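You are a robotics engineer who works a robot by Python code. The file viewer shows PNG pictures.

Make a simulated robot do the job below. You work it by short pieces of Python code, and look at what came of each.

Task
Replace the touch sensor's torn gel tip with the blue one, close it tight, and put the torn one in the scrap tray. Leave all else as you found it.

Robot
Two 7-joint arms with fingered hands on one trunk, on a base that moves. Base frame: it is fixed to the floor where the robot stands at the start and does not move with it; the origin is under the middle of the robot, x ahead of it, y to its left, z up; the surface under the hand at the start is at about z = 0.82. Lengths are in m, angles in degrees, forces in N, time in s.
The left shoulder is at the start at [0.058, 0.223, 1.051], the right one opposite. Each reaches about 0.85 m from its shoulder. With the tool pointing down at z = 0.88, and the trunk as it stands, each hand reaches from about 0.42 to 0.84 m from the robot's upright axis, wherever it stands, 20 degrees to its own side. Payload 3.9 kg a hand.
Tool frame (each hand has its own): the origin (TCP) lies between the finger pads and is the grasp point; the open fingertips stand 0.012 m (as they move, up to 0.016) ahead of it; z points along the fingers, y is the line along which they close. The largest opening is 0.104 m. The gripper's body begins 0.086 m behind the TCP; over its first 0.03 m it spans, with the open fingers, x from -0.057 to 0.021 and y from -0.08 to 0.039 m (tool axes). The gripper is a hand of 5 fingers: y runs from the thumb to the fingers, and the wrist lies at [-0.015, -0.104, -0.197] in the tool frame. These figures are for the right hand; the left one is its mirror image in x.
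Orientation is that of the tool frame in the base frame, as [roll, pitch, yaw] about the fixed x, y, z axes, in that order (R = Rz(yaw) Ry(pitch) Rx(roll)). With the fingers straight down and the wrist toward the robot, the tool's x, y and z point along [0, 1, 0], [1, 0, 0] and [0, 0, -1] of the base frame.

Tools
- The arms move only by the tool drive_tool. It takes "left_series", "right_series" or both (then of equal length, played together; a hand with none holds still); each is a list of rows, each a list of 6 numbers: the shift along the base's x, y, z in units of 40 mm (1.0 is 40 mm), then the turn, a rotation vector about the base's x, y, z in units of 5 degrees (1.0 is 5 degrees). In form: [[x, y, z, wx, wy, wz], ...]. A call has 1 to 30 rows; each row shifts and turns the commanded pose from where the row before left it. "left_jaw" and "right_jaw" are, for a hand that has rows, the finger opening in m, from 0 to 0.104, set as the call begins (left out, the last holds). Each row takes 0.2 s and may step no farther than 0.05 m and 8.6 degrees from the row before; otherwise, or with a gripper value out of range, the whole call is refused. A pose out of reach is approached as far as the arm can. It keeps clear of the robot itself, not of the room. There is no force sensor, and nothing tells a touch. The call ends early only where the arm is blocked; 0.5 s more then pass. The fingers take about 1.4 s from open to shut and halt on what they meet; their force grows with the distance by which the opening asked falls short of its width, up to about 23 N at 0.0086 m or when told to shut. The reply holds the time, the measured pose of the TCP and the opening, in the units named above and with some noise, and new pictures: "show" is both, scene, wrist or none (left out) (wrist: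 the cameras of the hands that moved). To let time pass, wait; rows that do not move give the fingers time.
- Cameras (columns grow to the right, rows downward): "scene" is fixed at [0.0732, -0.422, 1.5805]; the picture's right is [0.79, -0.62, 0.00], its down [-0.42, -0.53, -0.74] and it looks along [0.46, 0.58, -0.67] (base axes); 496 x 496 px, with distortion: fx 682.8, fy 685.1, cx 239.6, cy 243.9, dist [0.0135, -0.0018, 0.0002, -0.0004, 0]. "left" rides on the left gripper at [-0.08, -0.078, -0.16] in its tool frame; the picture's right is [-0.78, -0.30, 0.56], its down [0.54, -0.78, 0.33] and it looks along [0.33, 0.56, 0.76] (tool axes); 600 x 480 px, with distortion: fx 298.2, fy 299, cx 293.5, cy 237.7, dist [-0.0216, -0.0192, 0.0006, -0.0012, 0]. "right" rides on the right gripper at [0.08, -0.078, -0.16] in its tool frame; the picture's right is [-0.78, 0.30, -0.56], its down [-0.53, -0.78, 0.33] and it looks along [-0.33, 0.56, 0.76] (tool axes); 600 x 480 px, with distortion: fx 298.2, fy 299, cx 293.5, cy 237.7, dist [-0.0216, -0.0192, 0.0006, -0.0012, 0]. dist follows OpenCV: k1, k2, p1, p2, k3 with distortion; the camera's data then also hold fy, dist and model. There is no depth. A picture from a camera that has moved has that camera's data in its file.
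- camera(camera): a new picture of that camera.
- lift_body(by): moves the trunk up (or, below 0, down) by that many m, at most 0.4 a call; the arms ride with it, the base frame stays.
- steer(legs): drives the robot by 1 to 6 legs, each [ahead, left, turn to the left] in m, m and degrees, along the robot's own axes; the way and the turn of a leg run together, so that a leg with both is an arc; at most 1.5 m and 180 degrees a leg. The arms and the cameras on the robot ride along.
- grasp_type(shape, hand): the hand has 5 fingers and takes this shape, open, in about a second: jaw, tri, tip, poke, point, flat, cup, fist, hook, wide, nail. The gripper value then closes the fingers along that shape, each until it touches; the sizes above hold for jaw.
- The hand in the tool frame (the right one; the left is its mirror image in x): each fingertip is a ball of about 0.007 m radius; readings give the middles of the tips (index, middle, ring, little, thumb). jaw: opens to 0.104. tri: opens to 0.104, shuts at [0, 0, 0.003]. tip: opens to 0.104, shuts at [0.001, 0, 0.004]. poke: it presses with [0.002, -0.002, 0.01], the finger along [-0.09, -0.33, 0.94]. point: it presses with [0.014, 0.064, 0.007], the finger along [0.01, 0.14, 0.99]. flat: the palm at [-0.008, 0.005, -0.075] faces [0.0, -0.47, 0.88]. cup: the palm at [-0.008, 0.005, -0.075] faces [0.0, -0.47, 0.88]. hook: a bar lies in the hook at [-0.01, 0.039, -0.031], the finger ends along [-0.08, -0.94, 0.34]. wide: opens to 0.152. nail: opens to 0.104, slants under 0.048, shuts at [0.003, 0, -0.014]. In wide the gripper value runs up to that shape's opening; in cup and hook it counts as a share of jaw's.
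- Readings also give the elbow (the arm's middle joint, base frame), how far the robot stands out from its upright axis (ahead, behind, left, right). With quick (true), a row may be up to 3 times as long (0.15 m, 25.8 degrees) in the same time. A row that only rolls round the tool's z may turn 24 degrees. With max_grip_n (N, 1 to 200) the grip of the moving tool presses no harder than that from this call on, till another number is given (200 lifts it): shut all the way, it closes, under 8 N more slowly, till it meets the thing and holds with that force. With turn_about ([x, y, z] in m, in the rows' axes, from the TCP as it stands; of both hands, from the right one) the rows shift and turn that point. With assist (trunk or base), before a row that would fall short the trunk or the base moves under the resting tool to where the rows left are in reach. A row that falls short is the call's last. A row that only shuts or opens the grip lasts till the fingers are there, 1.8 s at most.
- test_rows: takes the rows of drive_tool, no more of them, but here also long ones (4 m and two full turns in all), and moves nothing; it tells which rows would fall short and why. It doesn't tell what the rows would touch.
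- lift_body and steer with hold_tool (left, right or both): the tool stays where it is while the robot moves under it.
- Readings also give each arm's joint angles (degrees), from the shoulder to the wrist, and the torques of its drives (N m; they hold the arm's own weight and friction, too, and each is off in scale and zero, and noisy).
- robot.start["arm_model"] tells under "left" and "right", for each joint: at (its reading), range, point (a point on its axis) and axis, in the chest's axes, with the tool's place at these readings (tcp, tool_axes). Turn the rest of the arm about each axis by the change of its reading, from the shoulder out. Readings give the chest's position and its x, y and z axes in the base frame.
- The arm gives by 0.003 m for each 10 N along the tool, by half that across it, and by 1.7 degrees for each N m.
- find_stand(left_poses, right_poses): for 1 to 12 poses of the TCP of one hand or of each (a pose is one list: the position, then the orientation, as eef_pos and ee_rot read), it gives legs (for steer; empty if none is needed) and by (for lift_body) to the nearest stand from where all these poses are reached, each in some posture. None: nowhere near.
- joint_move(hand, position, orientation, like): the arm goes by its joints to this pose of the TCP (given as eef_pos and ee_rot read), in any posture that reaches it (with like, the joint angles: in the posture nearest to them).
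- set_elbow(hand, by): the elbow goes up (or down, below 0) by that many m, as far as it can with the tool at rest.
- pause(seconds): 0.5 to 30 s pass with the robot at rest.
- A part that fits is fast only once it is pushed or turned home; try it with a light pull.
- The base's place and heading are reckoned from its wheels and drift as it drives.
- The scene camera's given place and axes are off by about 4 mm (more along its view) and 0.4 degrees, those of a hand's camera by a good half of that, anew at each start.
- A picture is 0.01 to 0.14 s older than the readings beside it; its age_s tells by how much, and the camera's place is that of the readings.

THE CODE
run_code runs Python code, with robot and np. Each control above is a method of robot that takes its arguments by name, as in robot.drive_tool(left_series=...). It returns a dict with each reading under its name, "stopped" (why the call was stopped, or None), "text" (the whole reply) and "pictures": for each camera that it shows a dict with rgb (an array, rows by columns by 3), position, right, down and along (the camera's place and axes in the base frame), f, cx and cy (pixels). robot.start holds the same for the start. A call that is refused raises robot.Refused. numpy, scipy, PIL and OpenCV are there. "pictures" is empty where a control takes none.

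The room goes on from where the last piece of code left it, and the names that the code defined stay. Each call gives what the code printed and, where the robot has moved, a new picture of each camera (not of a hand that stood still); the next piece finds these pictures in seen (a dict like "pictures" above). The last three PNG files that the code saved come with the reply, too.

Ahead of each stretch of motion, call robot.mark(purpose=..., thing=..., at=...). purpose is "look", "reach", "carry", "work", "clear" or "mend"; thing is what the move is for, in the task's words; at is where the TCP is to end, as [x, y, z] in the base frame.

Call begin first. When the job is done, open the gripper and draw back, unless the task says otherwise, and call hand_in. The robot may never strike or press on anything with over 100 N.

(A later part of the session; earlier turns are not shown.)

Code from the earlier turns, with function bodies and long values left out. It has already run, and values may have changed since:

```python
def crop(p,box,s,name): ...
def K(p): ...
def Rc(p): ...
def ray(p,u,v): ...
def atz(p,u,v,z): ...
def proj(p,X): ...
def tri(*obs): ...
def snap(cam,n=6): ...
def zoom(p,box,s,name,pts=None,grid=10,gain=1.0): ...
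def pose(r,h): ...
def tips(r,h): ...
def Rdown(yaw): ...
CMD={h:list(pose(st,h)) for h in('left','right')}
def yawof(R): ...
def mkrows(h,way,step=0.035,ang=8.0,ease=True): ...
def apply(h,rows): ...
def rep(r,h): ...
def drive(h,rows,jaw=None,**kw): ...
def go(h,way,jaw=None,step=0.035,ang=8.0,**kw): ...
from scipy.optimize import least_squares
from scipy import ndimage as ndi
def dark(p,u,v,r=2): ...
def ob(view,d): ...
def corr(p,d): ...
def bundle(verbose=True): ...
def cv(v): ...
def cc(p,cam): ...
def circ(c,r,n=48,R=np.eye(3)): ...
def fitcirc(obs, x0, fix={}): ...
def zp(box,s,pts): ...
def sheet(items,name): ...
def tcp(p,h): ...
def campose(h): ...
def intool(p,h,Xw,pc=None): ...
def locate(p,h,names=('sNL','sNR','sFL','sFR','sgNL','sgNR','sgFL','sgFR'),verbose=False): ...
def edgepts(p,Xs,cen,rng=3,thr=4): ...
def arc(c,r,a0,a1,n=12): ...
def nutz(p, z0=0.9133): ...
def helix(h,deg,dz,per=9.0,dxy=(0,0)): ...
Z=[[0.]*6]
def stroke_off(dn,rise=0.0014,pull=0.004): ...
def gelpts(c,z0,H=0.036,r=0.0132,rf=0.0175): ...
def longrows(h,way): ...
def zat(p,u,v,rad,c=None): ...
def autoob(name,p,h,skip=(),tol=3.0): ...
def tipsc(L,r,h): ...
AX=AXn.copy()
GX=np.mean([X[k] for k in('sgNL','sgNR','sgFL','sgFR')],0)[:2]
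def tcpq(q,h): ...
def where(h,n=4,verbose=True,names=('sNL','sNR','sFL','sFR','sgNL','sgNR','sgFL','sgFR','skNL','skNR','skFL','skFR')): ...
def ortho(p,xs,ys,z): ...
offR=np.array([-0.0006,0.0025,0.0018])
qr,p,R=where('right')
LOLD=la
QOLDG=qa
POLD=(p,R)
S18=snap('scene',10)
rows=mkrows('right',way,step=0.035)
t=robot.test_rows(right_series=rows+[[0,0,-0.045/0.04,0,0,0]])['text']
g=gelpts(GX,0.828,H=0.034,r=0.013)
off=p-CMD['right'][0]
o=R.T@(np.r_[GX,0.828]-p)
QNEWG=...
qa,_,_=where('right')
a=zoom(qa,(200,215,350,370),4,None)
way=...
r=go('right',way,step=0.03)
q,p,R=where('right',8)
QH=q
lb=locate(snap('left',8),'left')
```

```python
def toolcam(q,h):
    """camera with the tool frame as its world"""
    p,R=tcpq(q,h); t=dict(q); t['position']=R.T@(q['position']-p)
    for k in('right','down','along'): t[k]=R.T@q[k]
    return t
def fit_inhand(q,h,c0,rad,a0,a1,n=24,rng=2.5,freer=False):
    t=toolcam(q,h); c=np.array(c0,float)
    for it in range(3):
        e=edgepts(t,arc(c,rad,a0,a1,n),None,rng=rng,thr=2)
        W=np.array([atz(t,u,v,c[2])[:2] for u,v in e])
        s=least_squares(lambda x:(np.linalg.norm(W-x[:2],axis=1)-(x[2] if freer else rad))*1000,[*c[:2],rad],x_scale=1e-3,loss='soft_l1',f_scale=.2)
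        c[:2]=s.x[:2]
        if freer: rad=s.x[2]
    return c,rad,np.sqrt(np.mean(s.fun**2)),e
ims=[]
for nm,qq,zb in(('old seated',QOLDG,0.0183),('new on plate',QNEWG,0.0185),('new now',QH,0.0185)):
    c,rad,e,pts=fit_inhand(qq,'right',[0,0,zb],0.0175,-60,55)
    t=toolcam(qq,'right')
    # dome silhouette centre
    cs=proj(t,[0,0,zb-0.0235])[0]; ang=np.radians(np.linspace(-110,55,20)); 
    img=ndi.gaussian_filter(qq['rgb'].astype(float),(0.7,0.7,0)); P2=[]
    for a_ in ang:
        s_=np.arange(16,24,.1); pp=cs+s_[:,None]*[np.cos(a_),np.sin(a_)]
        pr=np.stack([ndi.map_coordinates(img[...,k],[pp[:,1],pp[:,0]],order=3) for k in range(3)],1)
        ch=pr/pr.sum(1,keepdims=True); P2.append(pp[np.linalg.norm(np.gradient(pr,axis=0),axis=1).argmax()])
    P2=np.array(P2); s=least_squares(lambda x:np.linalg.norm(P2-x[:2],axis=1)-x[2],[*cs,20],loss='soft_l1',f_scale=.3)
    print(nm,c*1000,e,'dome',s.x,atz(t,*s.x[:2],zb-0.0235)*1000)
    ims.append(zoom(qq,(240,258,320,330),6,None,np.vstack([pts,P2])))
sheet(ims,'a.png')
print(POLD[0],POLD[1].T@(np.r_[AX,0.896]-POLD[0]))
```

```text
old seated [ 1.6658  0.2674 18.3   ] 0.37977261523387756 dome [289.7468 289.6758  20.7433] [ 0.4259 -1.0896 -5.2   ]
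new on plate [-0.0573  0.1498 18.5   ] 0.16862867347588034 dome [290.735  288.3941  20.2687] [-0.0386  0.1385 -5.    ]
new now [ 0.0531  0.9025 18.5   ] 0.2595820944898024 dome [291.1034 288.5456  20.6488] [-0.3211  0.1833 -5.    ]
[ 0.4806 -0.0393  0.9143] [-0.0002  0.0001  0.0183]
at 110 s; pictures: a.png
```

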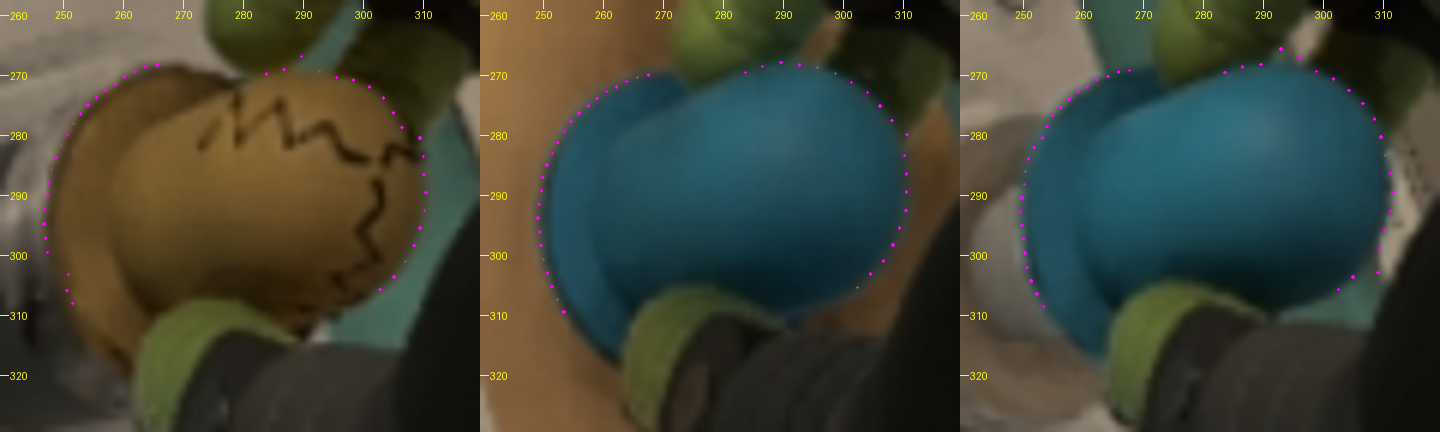

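```python
p,R=tcpq(QH,'right')
gb=p+R@[0,0.0006,0.0185]; print('gel bottom',gb,'axis',AX)
pts=np.vstack([circ([*AX,0.896],0.0193,60),circ([*AX,0.896],0.0102,40),circ([*AX,0.912],0.0102,40),circ([*AX,0.8495],0.018,60)])
s=cc(S18,'scene')
sheet([zoom(QH,(205,270,290,340),9,None,proj(QH,pts),gain=1.4),zoom(s,(275,325,325,385),10,None,proj(s,pts))],'a.png')
zoom(lb,(255,0,340,90),9,'b.png',proj(lb,np.vstack([pts,circ(gb,0.0175)])))
```

```text
gel bottom [ 0.4797 -0.0393  0.927 ] axis [ 0.4808 -0.0394]
at 110 s; pictures: a.png, b.png
```

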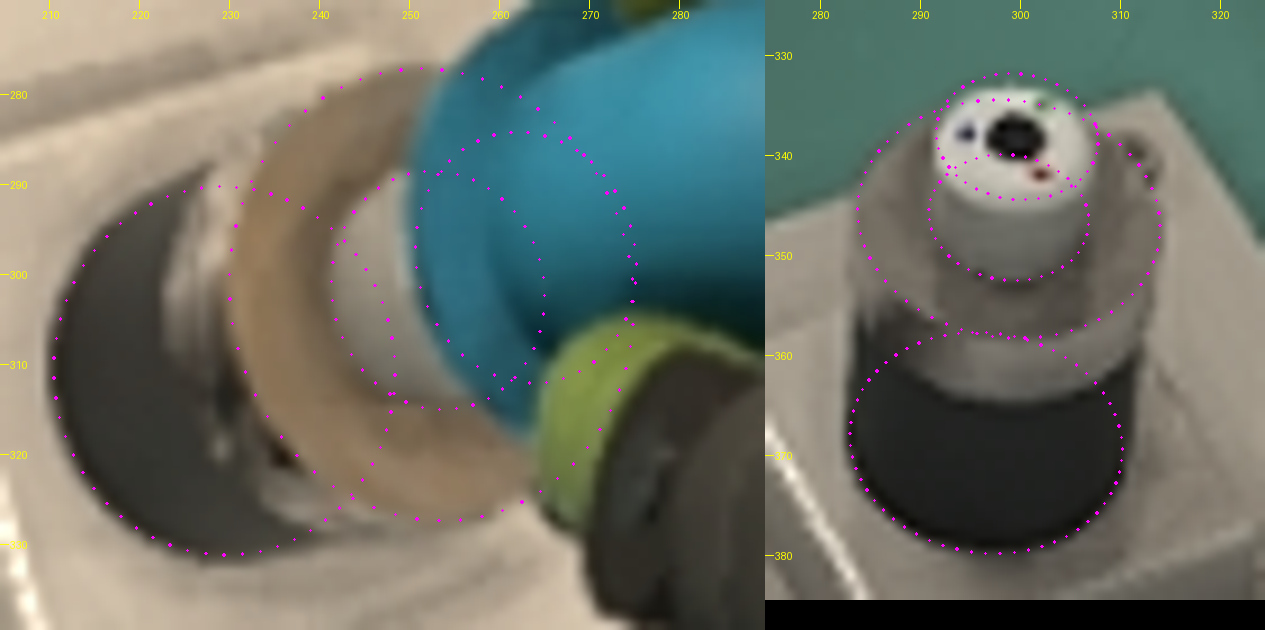

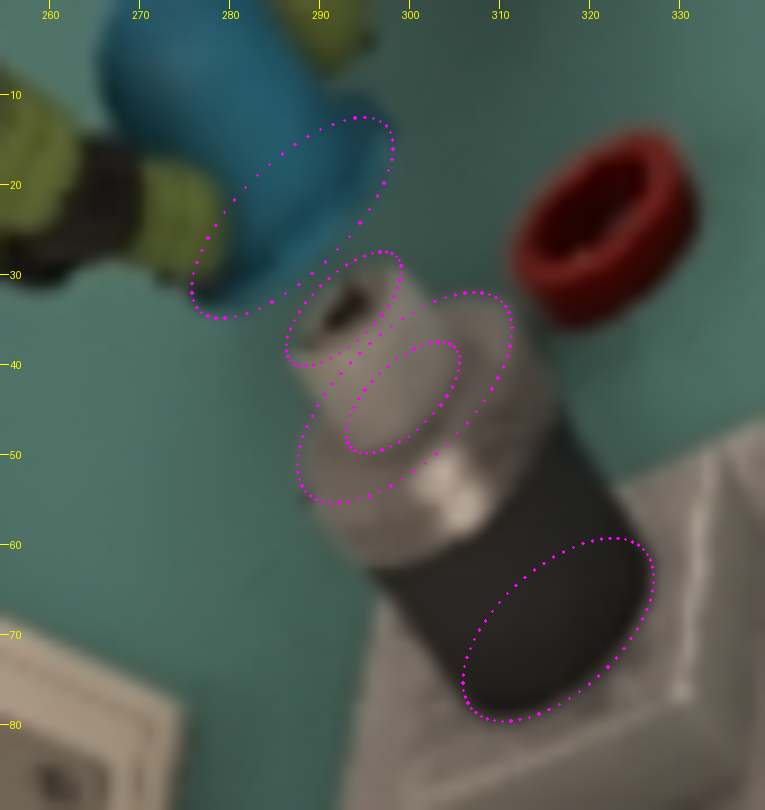

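```python
p0=CMD['right'][0]
r=go('right',[(p0+[0.001,-0.0001,-0.006],None),(p0+[0.001,-0.0001,-0.0125],None)],step=0.006)
q,p,R=where('right',6); gb=p+R@[0,0.0006,0.0185]; print('gel bottom',gb)
d=AX-gb[:2]; print(d)
if np.linalg.norm(d)<0.0012:
    d=d*0.7
    p0=CMD['right'][0]; dz=0.896-gb[2]
    r=go('right',[(p0+[*d,-0.002],None),(p0+[*d,dz+0.004],None)],step=0.004)
    q,p,R=where('right',6); lb=locate(snap('left',8),'left')
    sheet([zoom(q,(215,250,330,345),6,None),zoom(lb,(255,0,340,90),7,None)],'a.png')
```

```text
right t 110.8 stopped None pos [ 0.4813 -0.0414  0.9331] rot [-179.9, -0.2, 120.1] open 0.0172 | err mm [-1.0611  0.6267  3.4   ] deg [0.12 0.19 0.1 ]
   q [104.7, 36.1, -80.4, 116.3, -109.3, 76.0, -127.6] tau [13.34, -1.01, 7.97, -0.8, -0.72, -0.56, 0.07] elbow [0.3294, -0.3998, 1.08]
   tips [[0.0076, 0.0164, 0.0042], [-0.0084, 0.0147, 0.0045], [-0.0246, -0.0037, -0.0661], [-0.0374, -0.0042, -0.0712], [-0.0002, -0.0176, 0.0035]]
locate ['sNL', 'sNR', 'sFL', 'sgNL', 'sgNR', 'sgFL', 'sgFR'] [ 0.09 -0.15 -0.   -0.04 -0.03  0.12  0.02 -0.06 -0.15  0.02  0.2   0.15 -0.08 -0.12] [ 0.1234 -0.3796  0.2012]
tcp [ 0.4813 -0.041   0.9324] [-179.76   -0.19  120.1 ] minus cmd [-1.0292  1.0048  2.6545]
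gel bottom [ 0.4818 -0.0407  0.9139]
[-0.001   0.0013]
at 111 s; pictures: scene, right
```

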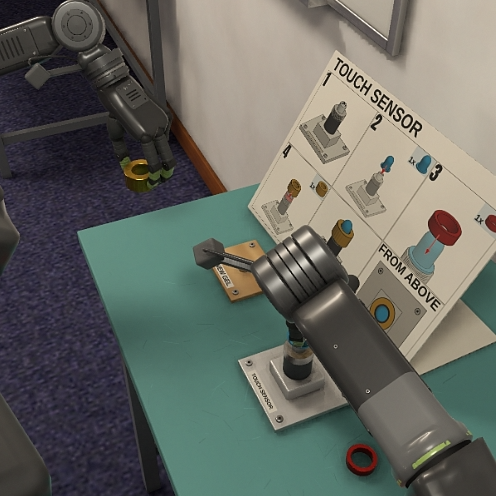

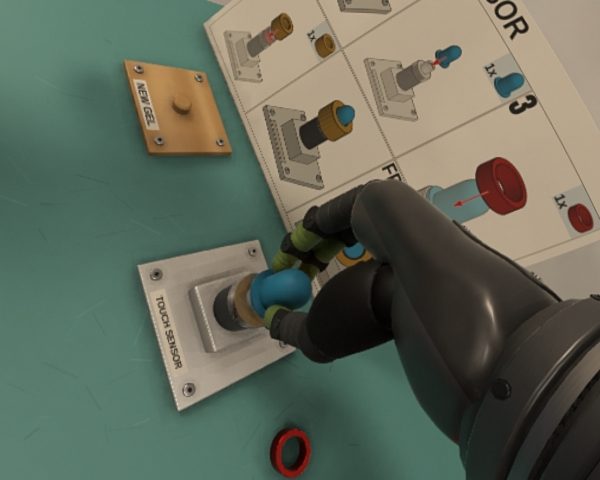

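```python
p0=CMD['right'][0]
r=go('right',[(p0+[-0.0008,0.0011,-0.0005],None)])
q,p,R=where('right',6); gb=p+R@[0,0.0006,0.0185]; print('gel bottom',gb)
d=AX-gb[:2]; print(d)
if np.linalg.norm(d)<0.0009:
    p0=CMD['right'][0]; dz=0.896-gb[2]
    r=go('right',[(p0+[*(d*0.5),-0.002],None),(p0+[*(d*0.5),dz+0.004],None)],step=0.004)
    q,p,R=where('right',6); lb=locate(snap('left',8),'left')
    sheet([zoom(q,(215,250,330,345),6,None),zoom(lb,(255,0,340,90),7,None)],'a.png')
```

```text
right t 111.3 stopped None pos [ 0.4795 -0.0416  0.9324] rot [-179.9, -0.2, 120.2] open 0.0172 | err mm [-2.0611 -0.6733  3.2   ] deg [0.12 0.19 0.2 ]
   q [104.7, 35.9, -80.4, 116.5, -109.5, 76.1, -127.2] tau [13.7, -0.92, 7.84, -0.84, -0.72, -0.41, 0.14] elbow [0.3343, -0.3992, 1.0778]
   tips [[0.0076, 0.0164, 0.0042], [-0.0084, 0.0147, 0.0045], [-0.0246, -0.0037, -0.0661], [-0.0374, -0.0042, -0.0712], [-0.0002, -0.0176, 0.0035]]
locate ['sNL', 'sNR', 'sFL', 'sgNL', 'sgNR', 'sgFL', 'sgFR'] [-0.09 -0.    0.05  0.31  0.13 -0.02 -0.07 -0.06  0.04  0.03 -0.13 -0.09  0.07 -0.13] [ 0.0398  0.421  -0.9678]
tcp [ 0.4804 -0.0394  0.9321] [-179.71   -0.3   120.13] minus cmd [-1.1124  1.5405  2.9182]
gel bottom [ 0.4808 -0.039   0.9136]
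[-0.0001 -0.0004]
right t 112.7 stopped None pos [ 0.4789 -0.0407  0.918 ] rot [-180.0, -0.2, 120.2] open 0.0172 | err mm [-2.6222  0.4161  2.4154] deg [0.17 0.1  0.2 ]
   q [103.2, 36.3, -81.3, 117.2, -111.5, 75.1, -126.6] tau [13.07, -0.56, 7.78, 0.02, -0.62, -0.52, 0.14] elbow [0.3345, -0.4004, 1.0685]
   tips [[0.0076, 0.0164, 0.0042], [-0.0084, 0.0147, 0.0045], [-0.0246, -0.0037, -0.0661], [-0.0374, -0.0042, -0.0712], [-0.0002, -0.0176, 0.0035]]
locate ['sNL', 'sNR', 'sFL', 'sgNL', 'sgNR', 'sgFL', 'sgFR'] [-0.05 -0.27  0.19  0.27 -0.09 -0.1   0.14  0.08 -0.04  0.02  0.02  0.   -0.12 -0.15] [ 0.2984 -0.3381 -0.1528]
tcp [ 0.4802 -0.04    0.9179] [-179.78   -0.22  120.11] minus cmd [-1.3054  1.0704  2.3004]
at 113 s; pictures: scene, right, a.png
```

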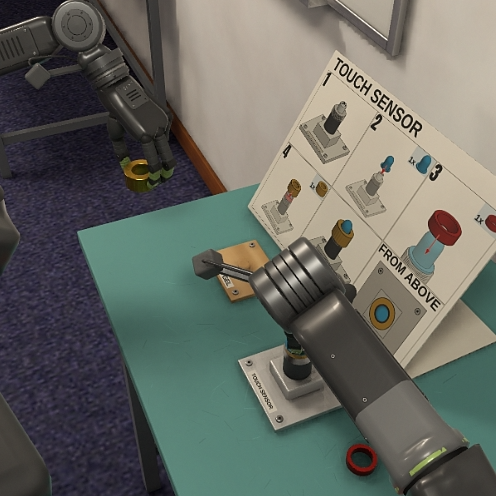

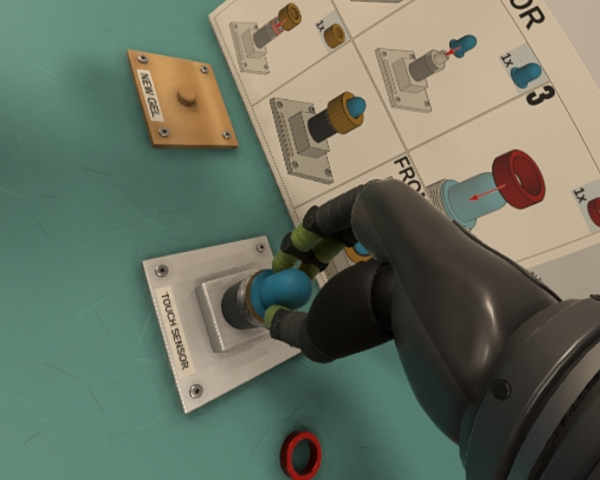

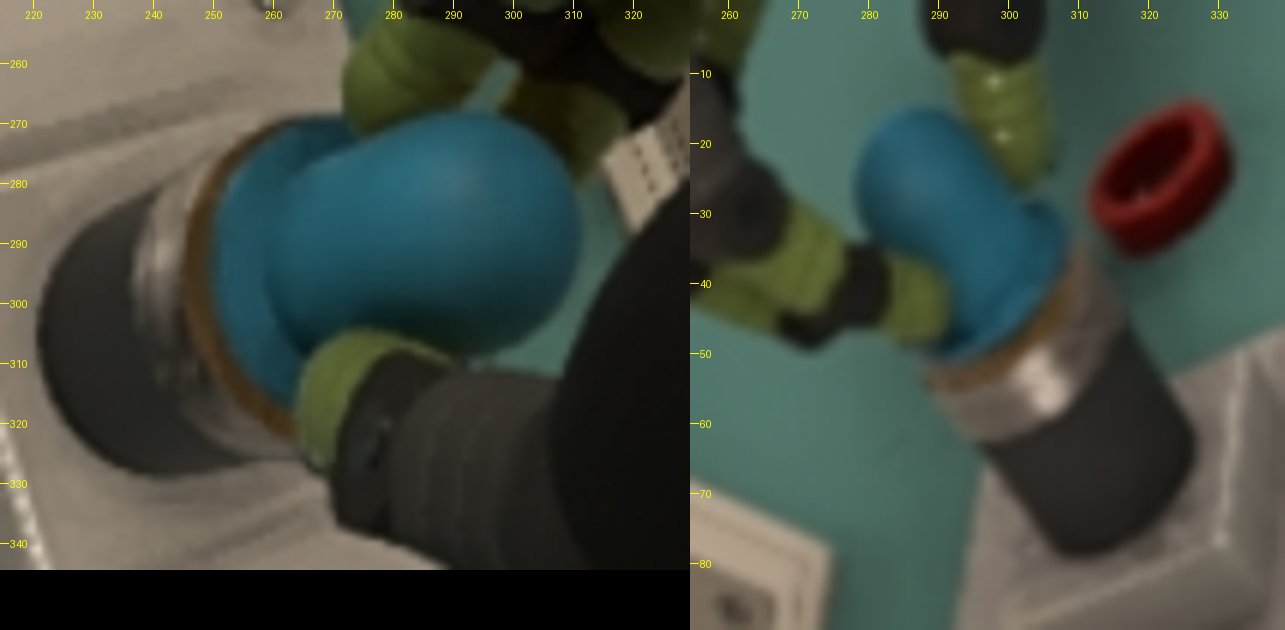

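```python
robot.mark(purpose='work',thing="the blue gel tip",at=[*AX,0.9143])
r=go('right',[(CMD['right'][0]+[0,0,-0.0055],None)],step=0.003)
q,p,R=where('right',6); lb=locate(snap('left',8),'left')
sheet([zoom(q,(215,250,330,345),6,None),zoom(lb,(255,0,340,90),7,None)],'a.png')
sheet([zoom(QOLDG,(215,250,330,345),6,None),zoom(LOLD,(255,0,340,90),7,None)],'b.png')
```

```text
right t 113.6 stopped None pos [ 0.4796 -0.0406  0.9137] rot [-179.9, -0.2, 120.1] open 0.0171 | err mm [-1.9222  0.5161  3.6154] deg [0.12 0.19 0.1 ]
   q [102.7, 36.4, -81.6, 117.5, -112.2, 74.8, -126.4] tau [13.1, -1.15, 7.55, -0.26, -0.34, -0.43, 0.05] elbow [0.3356, -0.4002, 1.0704]
   tips [[0.0076, 0.0164, 0.0042], [-0.0084, 0.0147, 0.0045], [-0.0246, -0.0037, -0.0661], [-0.0374, -0.0042, -0.0712], [-0.0002, -0.0176, 0.0035]]
locate ['sNL', 'sNR', 'sFL', 'sgNL', 'sgNR', 'sgFL', 'sgFR'] [ 0.13 -0.19  0.21  0.23  0.07  0.05 -0.1  -0.09 -0.1  -0.07  0.02  0.09  0.02 -0.09] [ 0.9822 -0.1079 -0.3422]
tcp [ 0.4798 -0.0397  0.9131] [-179.83   -0.15  120.06] minus cmd [-1.6807  1.4596  3.0206]
at 114 s; pictures: scene, right, a.png, b.png
```

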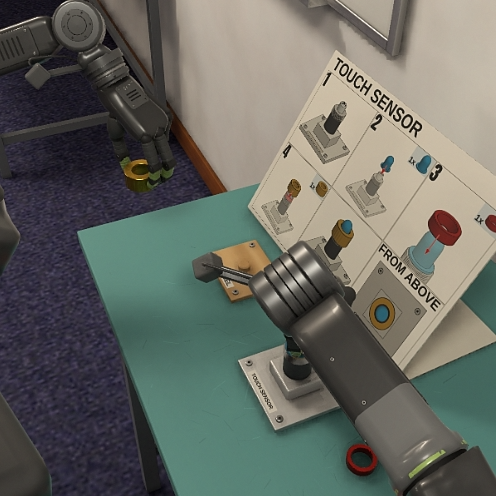

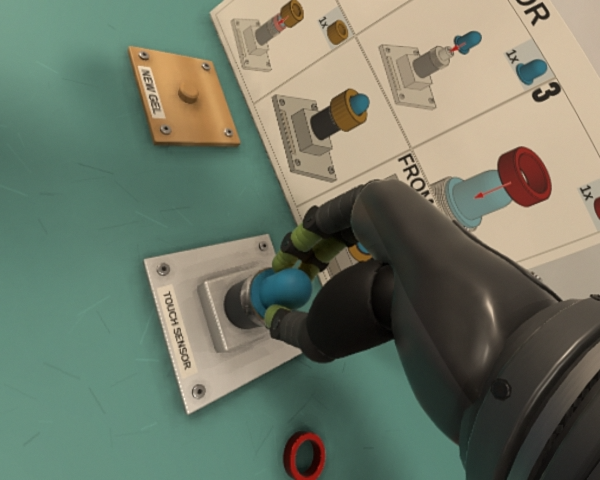

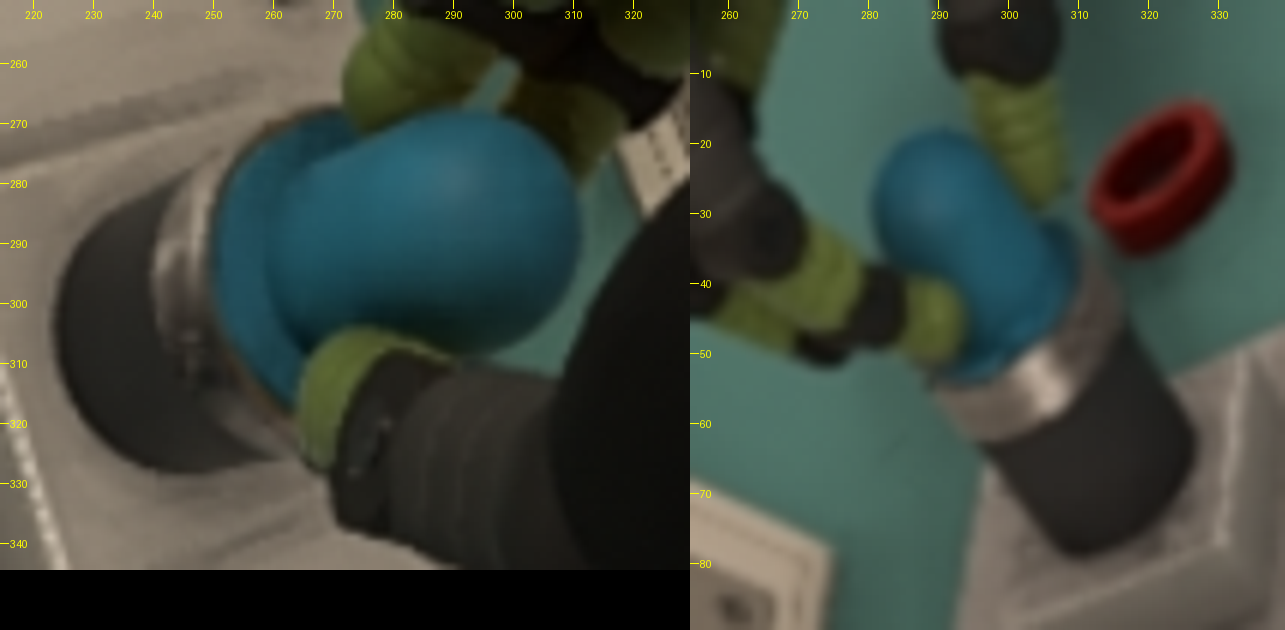

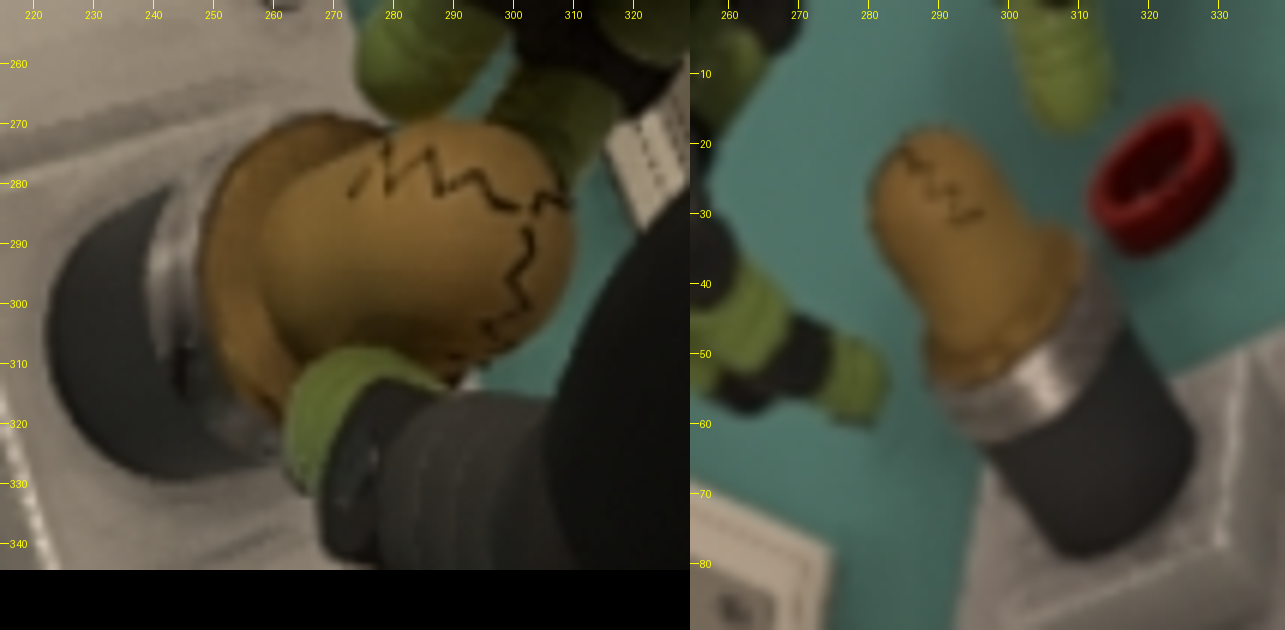

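```python
def fit_world(qs,c0,rad,spans,rng=2.5,freer=False):
    c=np.array(c0,float)
    for it in range(3):
        W=[]
        for q,(a0,a1) in zip(qs,spans):
            e=edgepts(q,arc(c,rad,a0,a1,24),None,rng=rng,thr=2); W+=[atz(q,u,v,c[2])[:2] for u,v in e]
        W=np.array(W); s=least_squares(lambda x:(np.linalg.norm(W-x[:2],axis=1)-(x[2] if freer else rad))*1000,[*c[:2],rad],x_scale=1e-3,loss='soft_l1',f_scale=.2)
        c[:2]=s.x[:2]
        if freer: rad=s.x[2]
    return c,rad,np.sqrt(np.mean(s.fun**2))
cR,_,e=fit_world([qr],[0.4645,-0.176,0.8307],0.0178,[(-70,80)]); print(cR,e, fit_world([qr],[0.4645,-0.176,0.8307],0.0138,[(0,345)],rng=1.5,freer=True))
robot.mark(purpose='clear',thing="the blue gel tip",at=[*AX,0.955])
r=drive('right',Z,jaw=0.052)
QN=where('right',6)[0]
robot.mark(purpose='reach',thing="the red ring",at=[*cR[:2],0.8315])
offR=np.array([-0.0008,0.0015,0.0022])
RING=cR[:2]
way=[(np.r_[AX,0.945]-offR,None),(np.r_[AX+[-0.003,-0.025],0.958]-offR,None),(np.r_[RING+[0.003,0.03],0.93]-offR,None),(np.r_[RING,0.88]-offR,None),(np.r_[RING,0.85]-offR,None)]
r=go('right',way,step=0.025)
q,p,R=where('right',6)
print(fit_world([q],cR,0.0178,[(-70,80)]),fit_world([q],cR,0.0138,[(0,345)],rng=1.5,freer=True))
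S19=snap('scene',8)
sheet([zoom(q,(230,215,350,370),5,None,proj(q,np.vstack([circ(cR,.0178),circ(cR-[0,0,.01],.0178)]))),zoom(S19,(270,310,330,390),9,None)],'a.png')
```

```text
[ 0.4664 -0.1769  0.8307] 0.14954837064487783 (array([ 0.4654, -0.1773,  0.8307]), np.float64(0.013347146733095283), np.float64(0.3194087864640004))
right t 115.3 stopped None pos [ 0.48   -0.0405  0.9137] rot [-179.9, -0.2, 120.2] open 0.0516 | err mm [-1.5222  0.6161  3.6154] deg [0.12 0.19 0.2 ]
   q [102.6, 36.3, -81.6, 117.3, -112.2, 74.7, -126.5] tau [13.57, -0.24, 7.97, -0.27, -0.65, -0.49, 0.1] elbow [0.3356, -0.4002, 1.0704]
   tips [[0.0089, 0.0334, 0.0035], [-0.0078, 0.0329, 0.0038], [-0.025, -0.0081, -0.0573], [-0.0371, -0.0068, -0.0627], [-0.0002, -0.0342, 0.0023]]
locate ['sNL', 'sFL', 'sgNL', 'sgNR', 'sgFL', 'sgFR'] [ 0.31 -0.04  0.12  0.2  -0.26 -0.13 -0.   -0.06  0.1   0.07 -0.05 -0.06] [ 0.844  -0.0768 -0.04  ]
tcp [ 0.4803 -0.0394  0.9127] [-179.81   -0.18  120.07] minus cmd [-1.1826  1.6709  2.631 ]
right t 118.5 stopped None pos [ 0.467  -0.1796  0.8512] rot [-179.9, -0.2, 120.2] open 0.0516 | err mm [-0.2152 -1.2258  3.4   ] deg [0.12 0.19 0.2 ]
   q [92.9, 62.4, -82.3, 125.3, -112.8, 62.4, -142.7] tau [10.35, 0.16, 7.66, 0.34, -0.5, -0.63, 0.07] elbow [0.2265, -0.5031, 1.0322]
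   tips [[0.0089, 0.0334, 0.0035], [-0.0078, 0.0329, 0.0038], [-0.0252, -0.0072, -0.0549], [-0.0369, -0.0075, -0.0627], [-0.0002, -0.0342, 0.0023]]
locate ['sNL', 'sFR', 'skNL', 'skNR', 'skFL', 'skFR'] [ 0.13 -0.08  0.11  0.04 -0.04 -0.01  0.22  0.03 -0.27  0.09  0.03 -0.24] [ 0.7374 -0.6517  0.1681]
tcp [ 0.4669 -0.1773  0.8501] [-179.83   -0.25  120.08] minus cmd [-0.3101  1.0888  2.3195]
(array([ 0.4657, -0.177 ,  0.8307]), 0.0178, np.float64(0.20497532024945903)) (array([ 0.4648, -0.1769,  0.8307]), np.float64(0.013319595631651322), np.float64(0.21410719642942902))
at 119 s; pictures: scene, right, a.png
```

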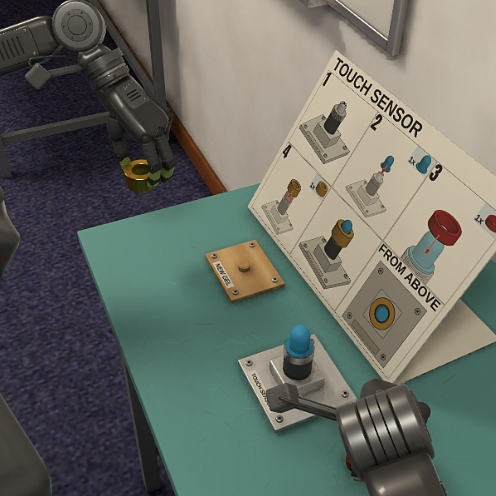

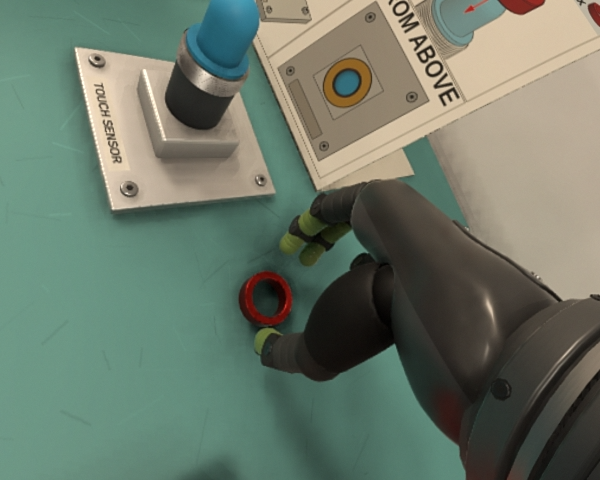

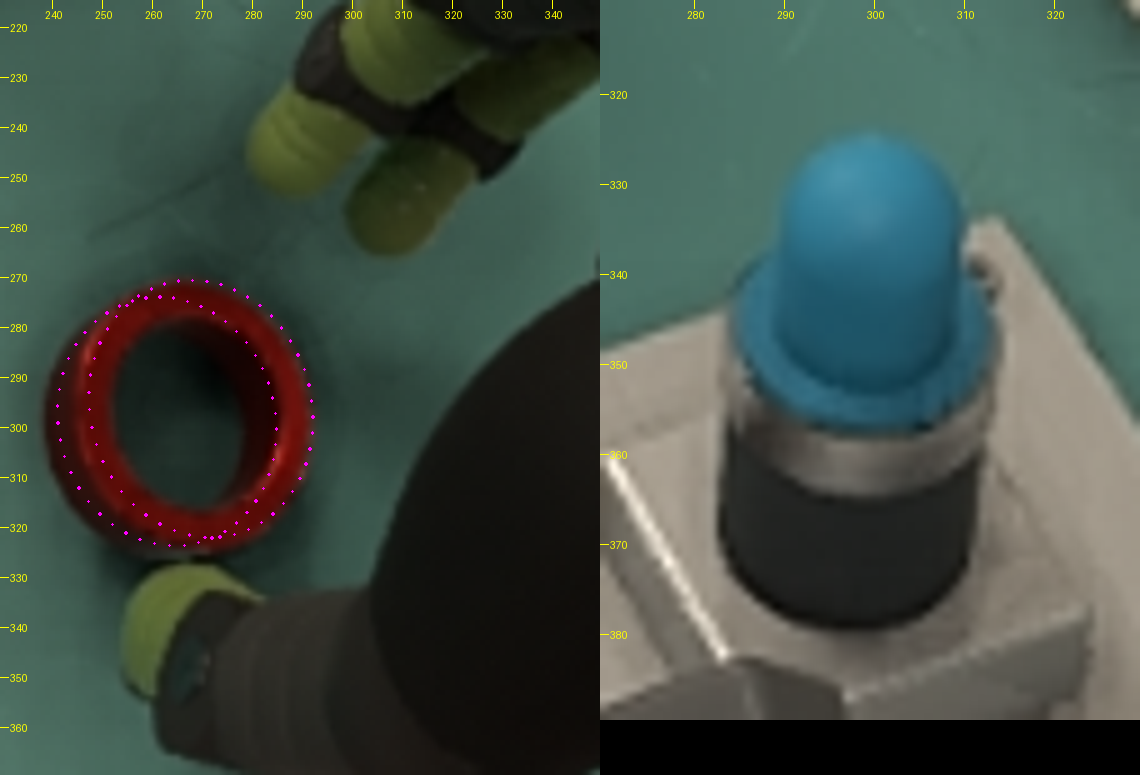

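```python
cR=np.array([0.4648,-0.177,0.8307])
off=p-CMD['right'][0]
tgt=np.r_[cR[:2],0.8315]-Rdown(120)@[0,0.0003,0]
r=go('right',[(tgt-off+[0,0,0.008],None),(tgt-off,None)],step=0.007)
q,p,R=where('right',6); c,rad,e=fit_world([q],cR,0.0134,[(0,345)],rng=1.5,freer=True); o=R.T@(c-p); print(c,rad,o)
a=zoom(q,(230,215,350,370),5,None)
if np.linalg.norm(o[:2])<0.0016 and abs(p[2]-0.8315)<0.001:
    r=drive('right',Z,jaw=0.0,max_grip_n=8)
    q,p,R=where('right',6); print(fit_inhand(q,'right',[0,0,0.0008],0.0134,0,345,rng=2,freer=True)[:3])
    sheet([a,zoom(q,(230,215,350,370),5,None)],'a.png')
```

```text
right t 119.7 stopped None pos [ 0.4636 -0.1778  0.8325] rot [-180.0, -0.2, 120.1] open 0.0516 | err mm [-1.2503  0.4388  3.3195] deg [0.17 0.1  0.1 ]
   q [90.4, 62.5, -83.4, 125.8, -116.1, 60.7, -141.6] tau [9.84, 0.34, 7.39, 0.84, -0.49, -0.63, 0.13] elbow [0.2231, -0.5071, 1.0263]
   tips [[0.0089, 0.0334, 0.0035], [-0.0078, 0.0329, 0.0038], [-0.0252, -0.0072, -0.0549], [-0.0369, -0.0075, -0.0627], [-0.0002, -0.0342, 0.0023]]
locate ['sNL', 'sFR', 'skNL', 'skNR', 'skFR'] [ 0.13 -0.1  -0.01 -0.07 -0.1   0.04  0.06  0.05 -0.19 -0.08] [-0.2052 -0.7152  0.2807]
tcp [ 0.464  -0.1763  0.8318] [-179.86   -0.22  120.04] minus cmd [-0.8681  1.8909  2.6371]
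[ 0.4649 -0.177   0.8307] 0.013276307640934756 [-0.0011  0.0005  0.0011]
right t 121.4 stopped None pos [ 0.4638 -0.178   0.8325] rot [-179.9, -0.2, 120.2] open 0.0294 | err mm [-1.0503  0.2388  3.3195] deg [0.12 0.19 0.2 ]
   q [90.4, 62.5, -83.4, 125.7, -116.0, 60.7, -141.7] tau [10.36, 1.16, 7.64, 0.79, -0.5, -0.66, 0.1] elbow [0.2231, -0.5071, 1.0263]
   tips [[0.008, 0.0203, 0.0042], [-0.0088, 0.0213, 0.0033], [-0.0251, -0.0079, -0.0603], [-0.0359, -0.0075, -0.0666], [-0.0002, -0.025, 0.0034]]
locate ['sNL', 'sFR', 'skNL', 'skNR', 'skFR'] [ 0.07 -0.19  0.04  0.04 -0.06  0.08  0.06  0.02 -0.21 -0.09] [-0.2186 -0.6552  0.0374]
tcp [ 0.464  -0.1765  0.8319] [-179.83   -0.25  120.06] minus cmd [-0.8489  1.6953  2.7163]
(array([-0.0013, -0.0008,  0.0008]), np.float64(0.013328591639105958), np.float64(0.30118686782931486))
at 121 s; pictures: scene, right, a.png
```

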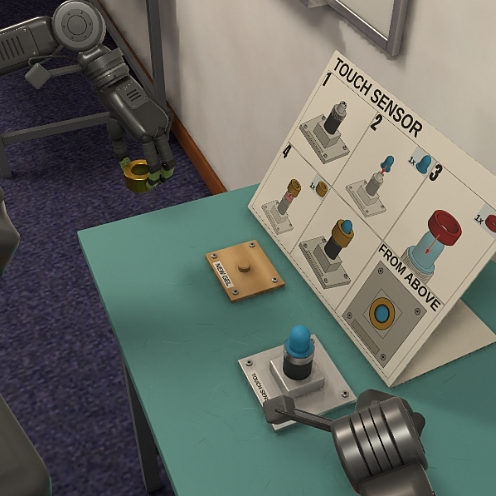

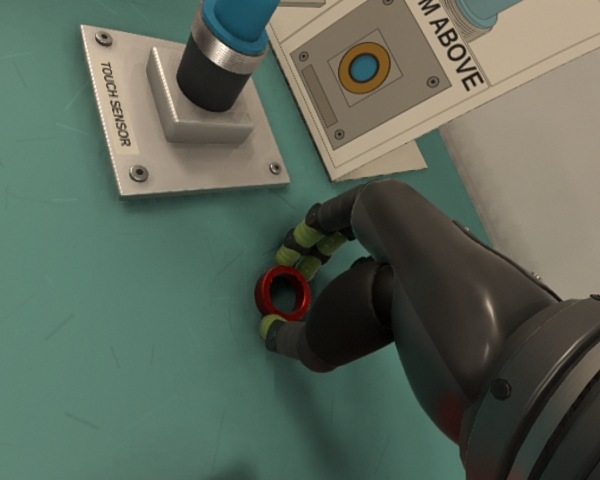

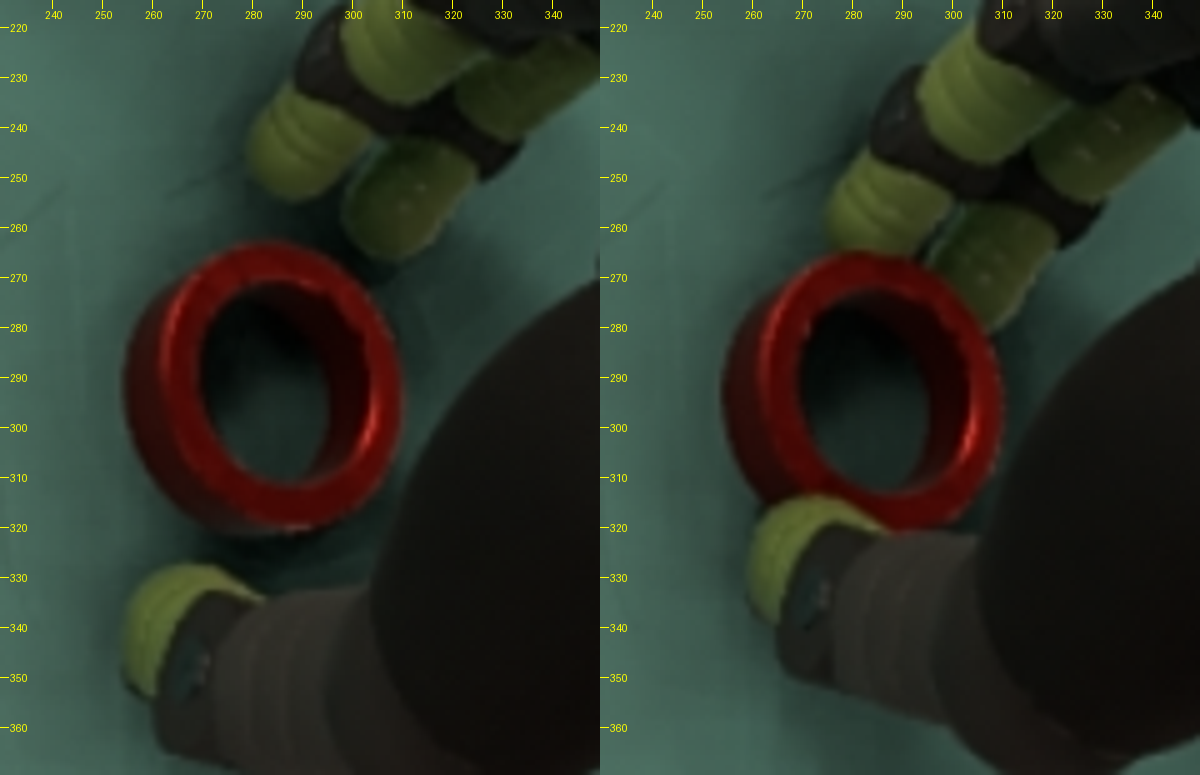

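```python
robot.mark(purpose='carry',thing="the red ring",at=[*AX,0.9098])
offR=np.array([-0.0012,0.0016,0.0025]); hold=np.array([-0.0011,-0.0007,0.011])
A2=AX-(Rdown(120)@hold)[:2]
way=[(np.r_[cR[:2],0.875]-offR,None),(np.r_[cR[:2]+[0.003,0.03],0.935]-offR,None),(np.r_[A2+[-0.003,-0.025],0.96]-offR,None),(np.r_[A2,0.956]-offR,None),(np.r_[A2,0.941]-offR,None)]
r=go('right',way,step=0.022)
q,p,R=where('right',8); QRH=q
c,rad,e,pts=fit_inhand(q,'right',[-0.001,-0.0008,0.001],0.0134,0,345,rng=1.5,freer=True); print(c,rad,e,'ring world',p+R@c)
lb=locate(snap('left',8),'left')
sheet([zoom(q,(215,250,330,345),6,None,pts),zoom(lb,(255,0,340,90),7,None,proj(lb,np.vstack([circ(p+R@c,.0183),circ(p+R@c-[0,0,.01],.0183)])))],'a.png')
```

```text
right t 124.3 stopped None pos [ 0.4812 -0.0386  0.9405] rot [-179.9, -0.2, 120.1] open 0.029 | err mm [-0.8173  1.1241  2.    ] deg [0.12 0.19 0.1 ]
   q [105.0, 35.4, -79.0, 115.7, -108.6, 77.3, -127.8] tau [13.38, -0.38, 7.9, -0.46, -0.74, -0.55, 0.13] elbow [0.3344, -0.396, 1.0803]
   tips [[0.0092, 0.0213, 0.0044], [-0.0081, 0.0206, 0.0039], [-0.0247, -0.0038, -0.066], [-0.0374, -0.0044, -0.0712], [-0.0002, -0.025, 0.0034]]
locate ['sNL', 'sNR', 'sFL', 'sgNL', 'sgNR', 'sgFL', 'sgFR'] [ 0.02 -0.16  0.12 -0.19  0.19  0.27 -0.16  0.18 -0.08 -0.19 -0.07  0.15  0.09  0.1 ] [0.4182 0.0537 0.6587]
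tcp [ 0.4813 -0.038   0.9408] [-179.78   -0.24  120.09] minus cmd [-0.6966  1.7032  2.2685]
[-0.0014 -0.0008  0.001 ] 0.013201790145137296 0.23800537365004468 ring world [ 0.4813 -0.0396  0.9398]
at 124 s; pictures: scene, right, a.png
```

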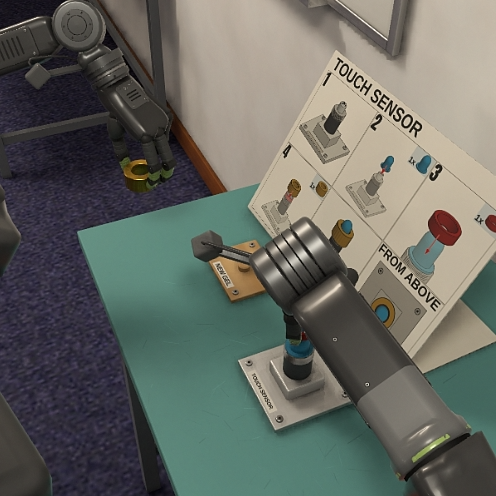

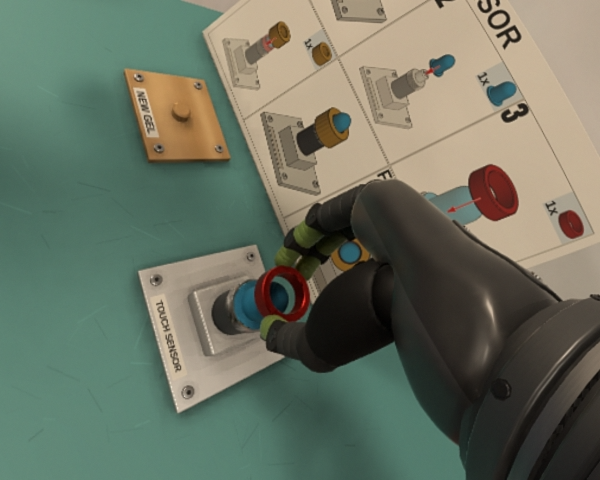

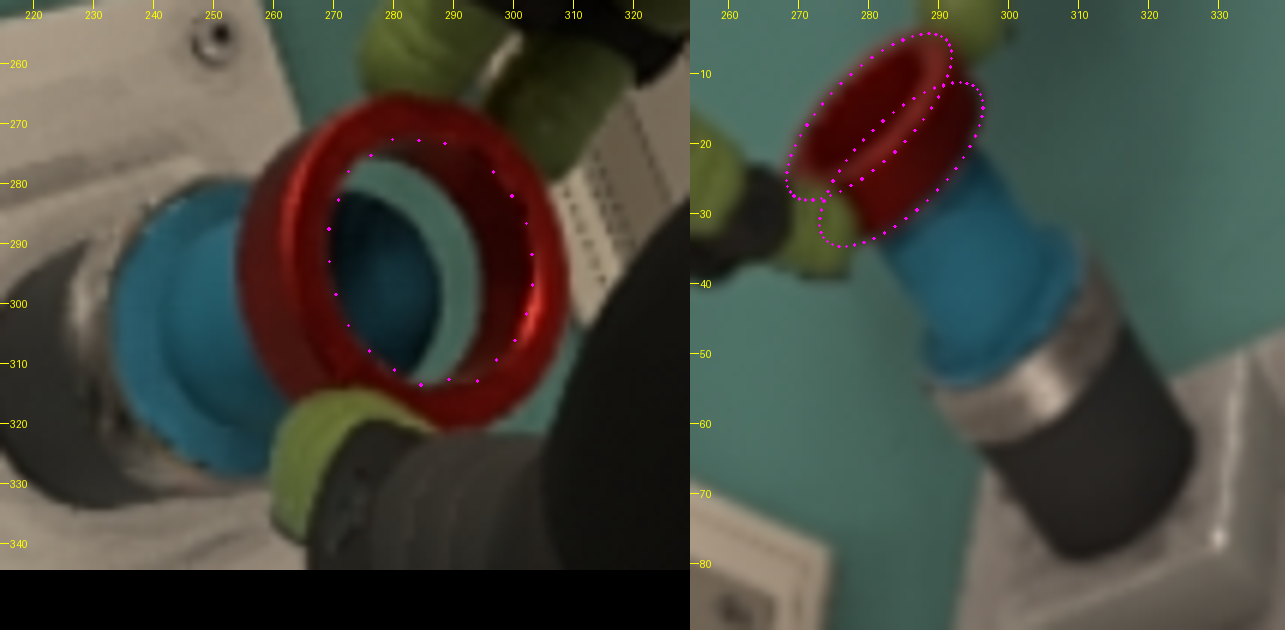

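```python
p0=CMD['right'][0]
r=go('right',[(p0+[-0.0006,0.0002,-0.005],None),(p0+[-0.0006,0.0002,-0.019],None)],step=0.0045)
q,p,R=where('right',6); lb=locate(snap('left',8),'left')
c,rad,e,pts=fit_inhand(q,'right',[-0.001,-0.0008,0.001],0.0183,60,200,rng=1.5); print(c,e)
c2,rad,e,pts=fit_inhand(QRH,'right',[-0.001,-0.0008,0.001],0.0183,60,200,rng=1.5); print(c2,e)
sheet([zoom(q,(215,250,330,345),6,None),zoom(lb,(255,0,340,90),7,None)],'a.png')
if np.linalg.norm(c-c2)<0.001:
    r=go('right',[(CMD['right'][0]+[0,0,0.9085-p[2]],None)],step=0.004)
    q,p,R=where('right',6); lb=locate(snap('left',8),'left')
    sheet([zoom(q,(215,250,330,345),6,None),zoom(lb,(255,0,340,90),7,None)],'b.png')
```

```text
right t 126.6 stopped None pos [ 0.48   -0.039   0.9212] rot [-179.9, -0.2, 120.1] open 0.0287 | err mm [-1.4173  0.5241  1.7   ] deg [0.12 0.19 0.1 ]
   q [102.9, 35.7, -80.3, 116.9, -111.3, 76.0, -126.8] tau [13.31, -0.28, 7.96, 0.13, -0.56, -0.47, 0.16] elbow [0.3335, -0.3986, 1.0704]
   tips [[0.0095, 0.0202, 0.0041], [-0.0086, 0.0207, 0.0042], [-0.0247, -0.0038, -0.066], [-0.0374, -0.0044, -0.0712], [0.0013, -0.0249, 0.003]]
locate ['sNL', 'sNR', 'sFL', 'sgNL', 'sgNR', 'sgFL', 'sgFR'] [ 0.03 -0.14  0.16  0.14 -0.02  0.08 -0.13 -0.11  0.09 -0.02  0.08  0.12  0.06  0.06] [0.9011 0.3194 0.07  ]
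tcp [ 0.4804 -0.0375  0.9215] [-179.78   -0.08  120.08] minus cmd [-1.0564  2.0373  2.0369]
[-0.0014 -0.0009  0.001 ] 0.1822384747083685
[-0.0014 -0.0009  0.001 ] 0.2527267582342667
right t 127.8 stopped None pos [ 0.4809 -0.0415  0.91  ] rot [-180.0, -0.2, 120.2] open 0.0286 | err mm [-0.5173 -1.9759  3.5369] deg [0.17 0.1  0.2 ]
   q [101.6, 36.1, -81.0, 117.4, -113.1, 75.1, -126.4] tau [12.27, -0.03, 6.85, 0.38, -0.39, -0.32, 0.09] elbow [0.3329, -0.4008, 1.0621]
   tips [[0.0095, 0.0202, 0.0041], [-0.0086, 0.0207, 0.0042], [-0.0247, -0.0038, -0.066], [-0.0374, -0.0044, -0.0712], [0.0003, -0.0249, 0.0027]]
locate ['sNL', 'sNR', 'sFL', 'sgNL', 'sgNR', 'sgFL', 'sgFR'] [-0.07  0.02  0.16  0.01  0.28  0.2  -0.3  -0.11 -0.07 -0.14  0.2   0.18 -0.18 -0.19] [ 0.1316 -0.0715 -0.617 ]
tcp [ 0.4808 -0.0381  0.9093] [-179.88   -0.21  120.15] minus cmd [-0.6406  1.4383  2.8381]
at 128 s; pictures: scene, right, a.png, b.png
```

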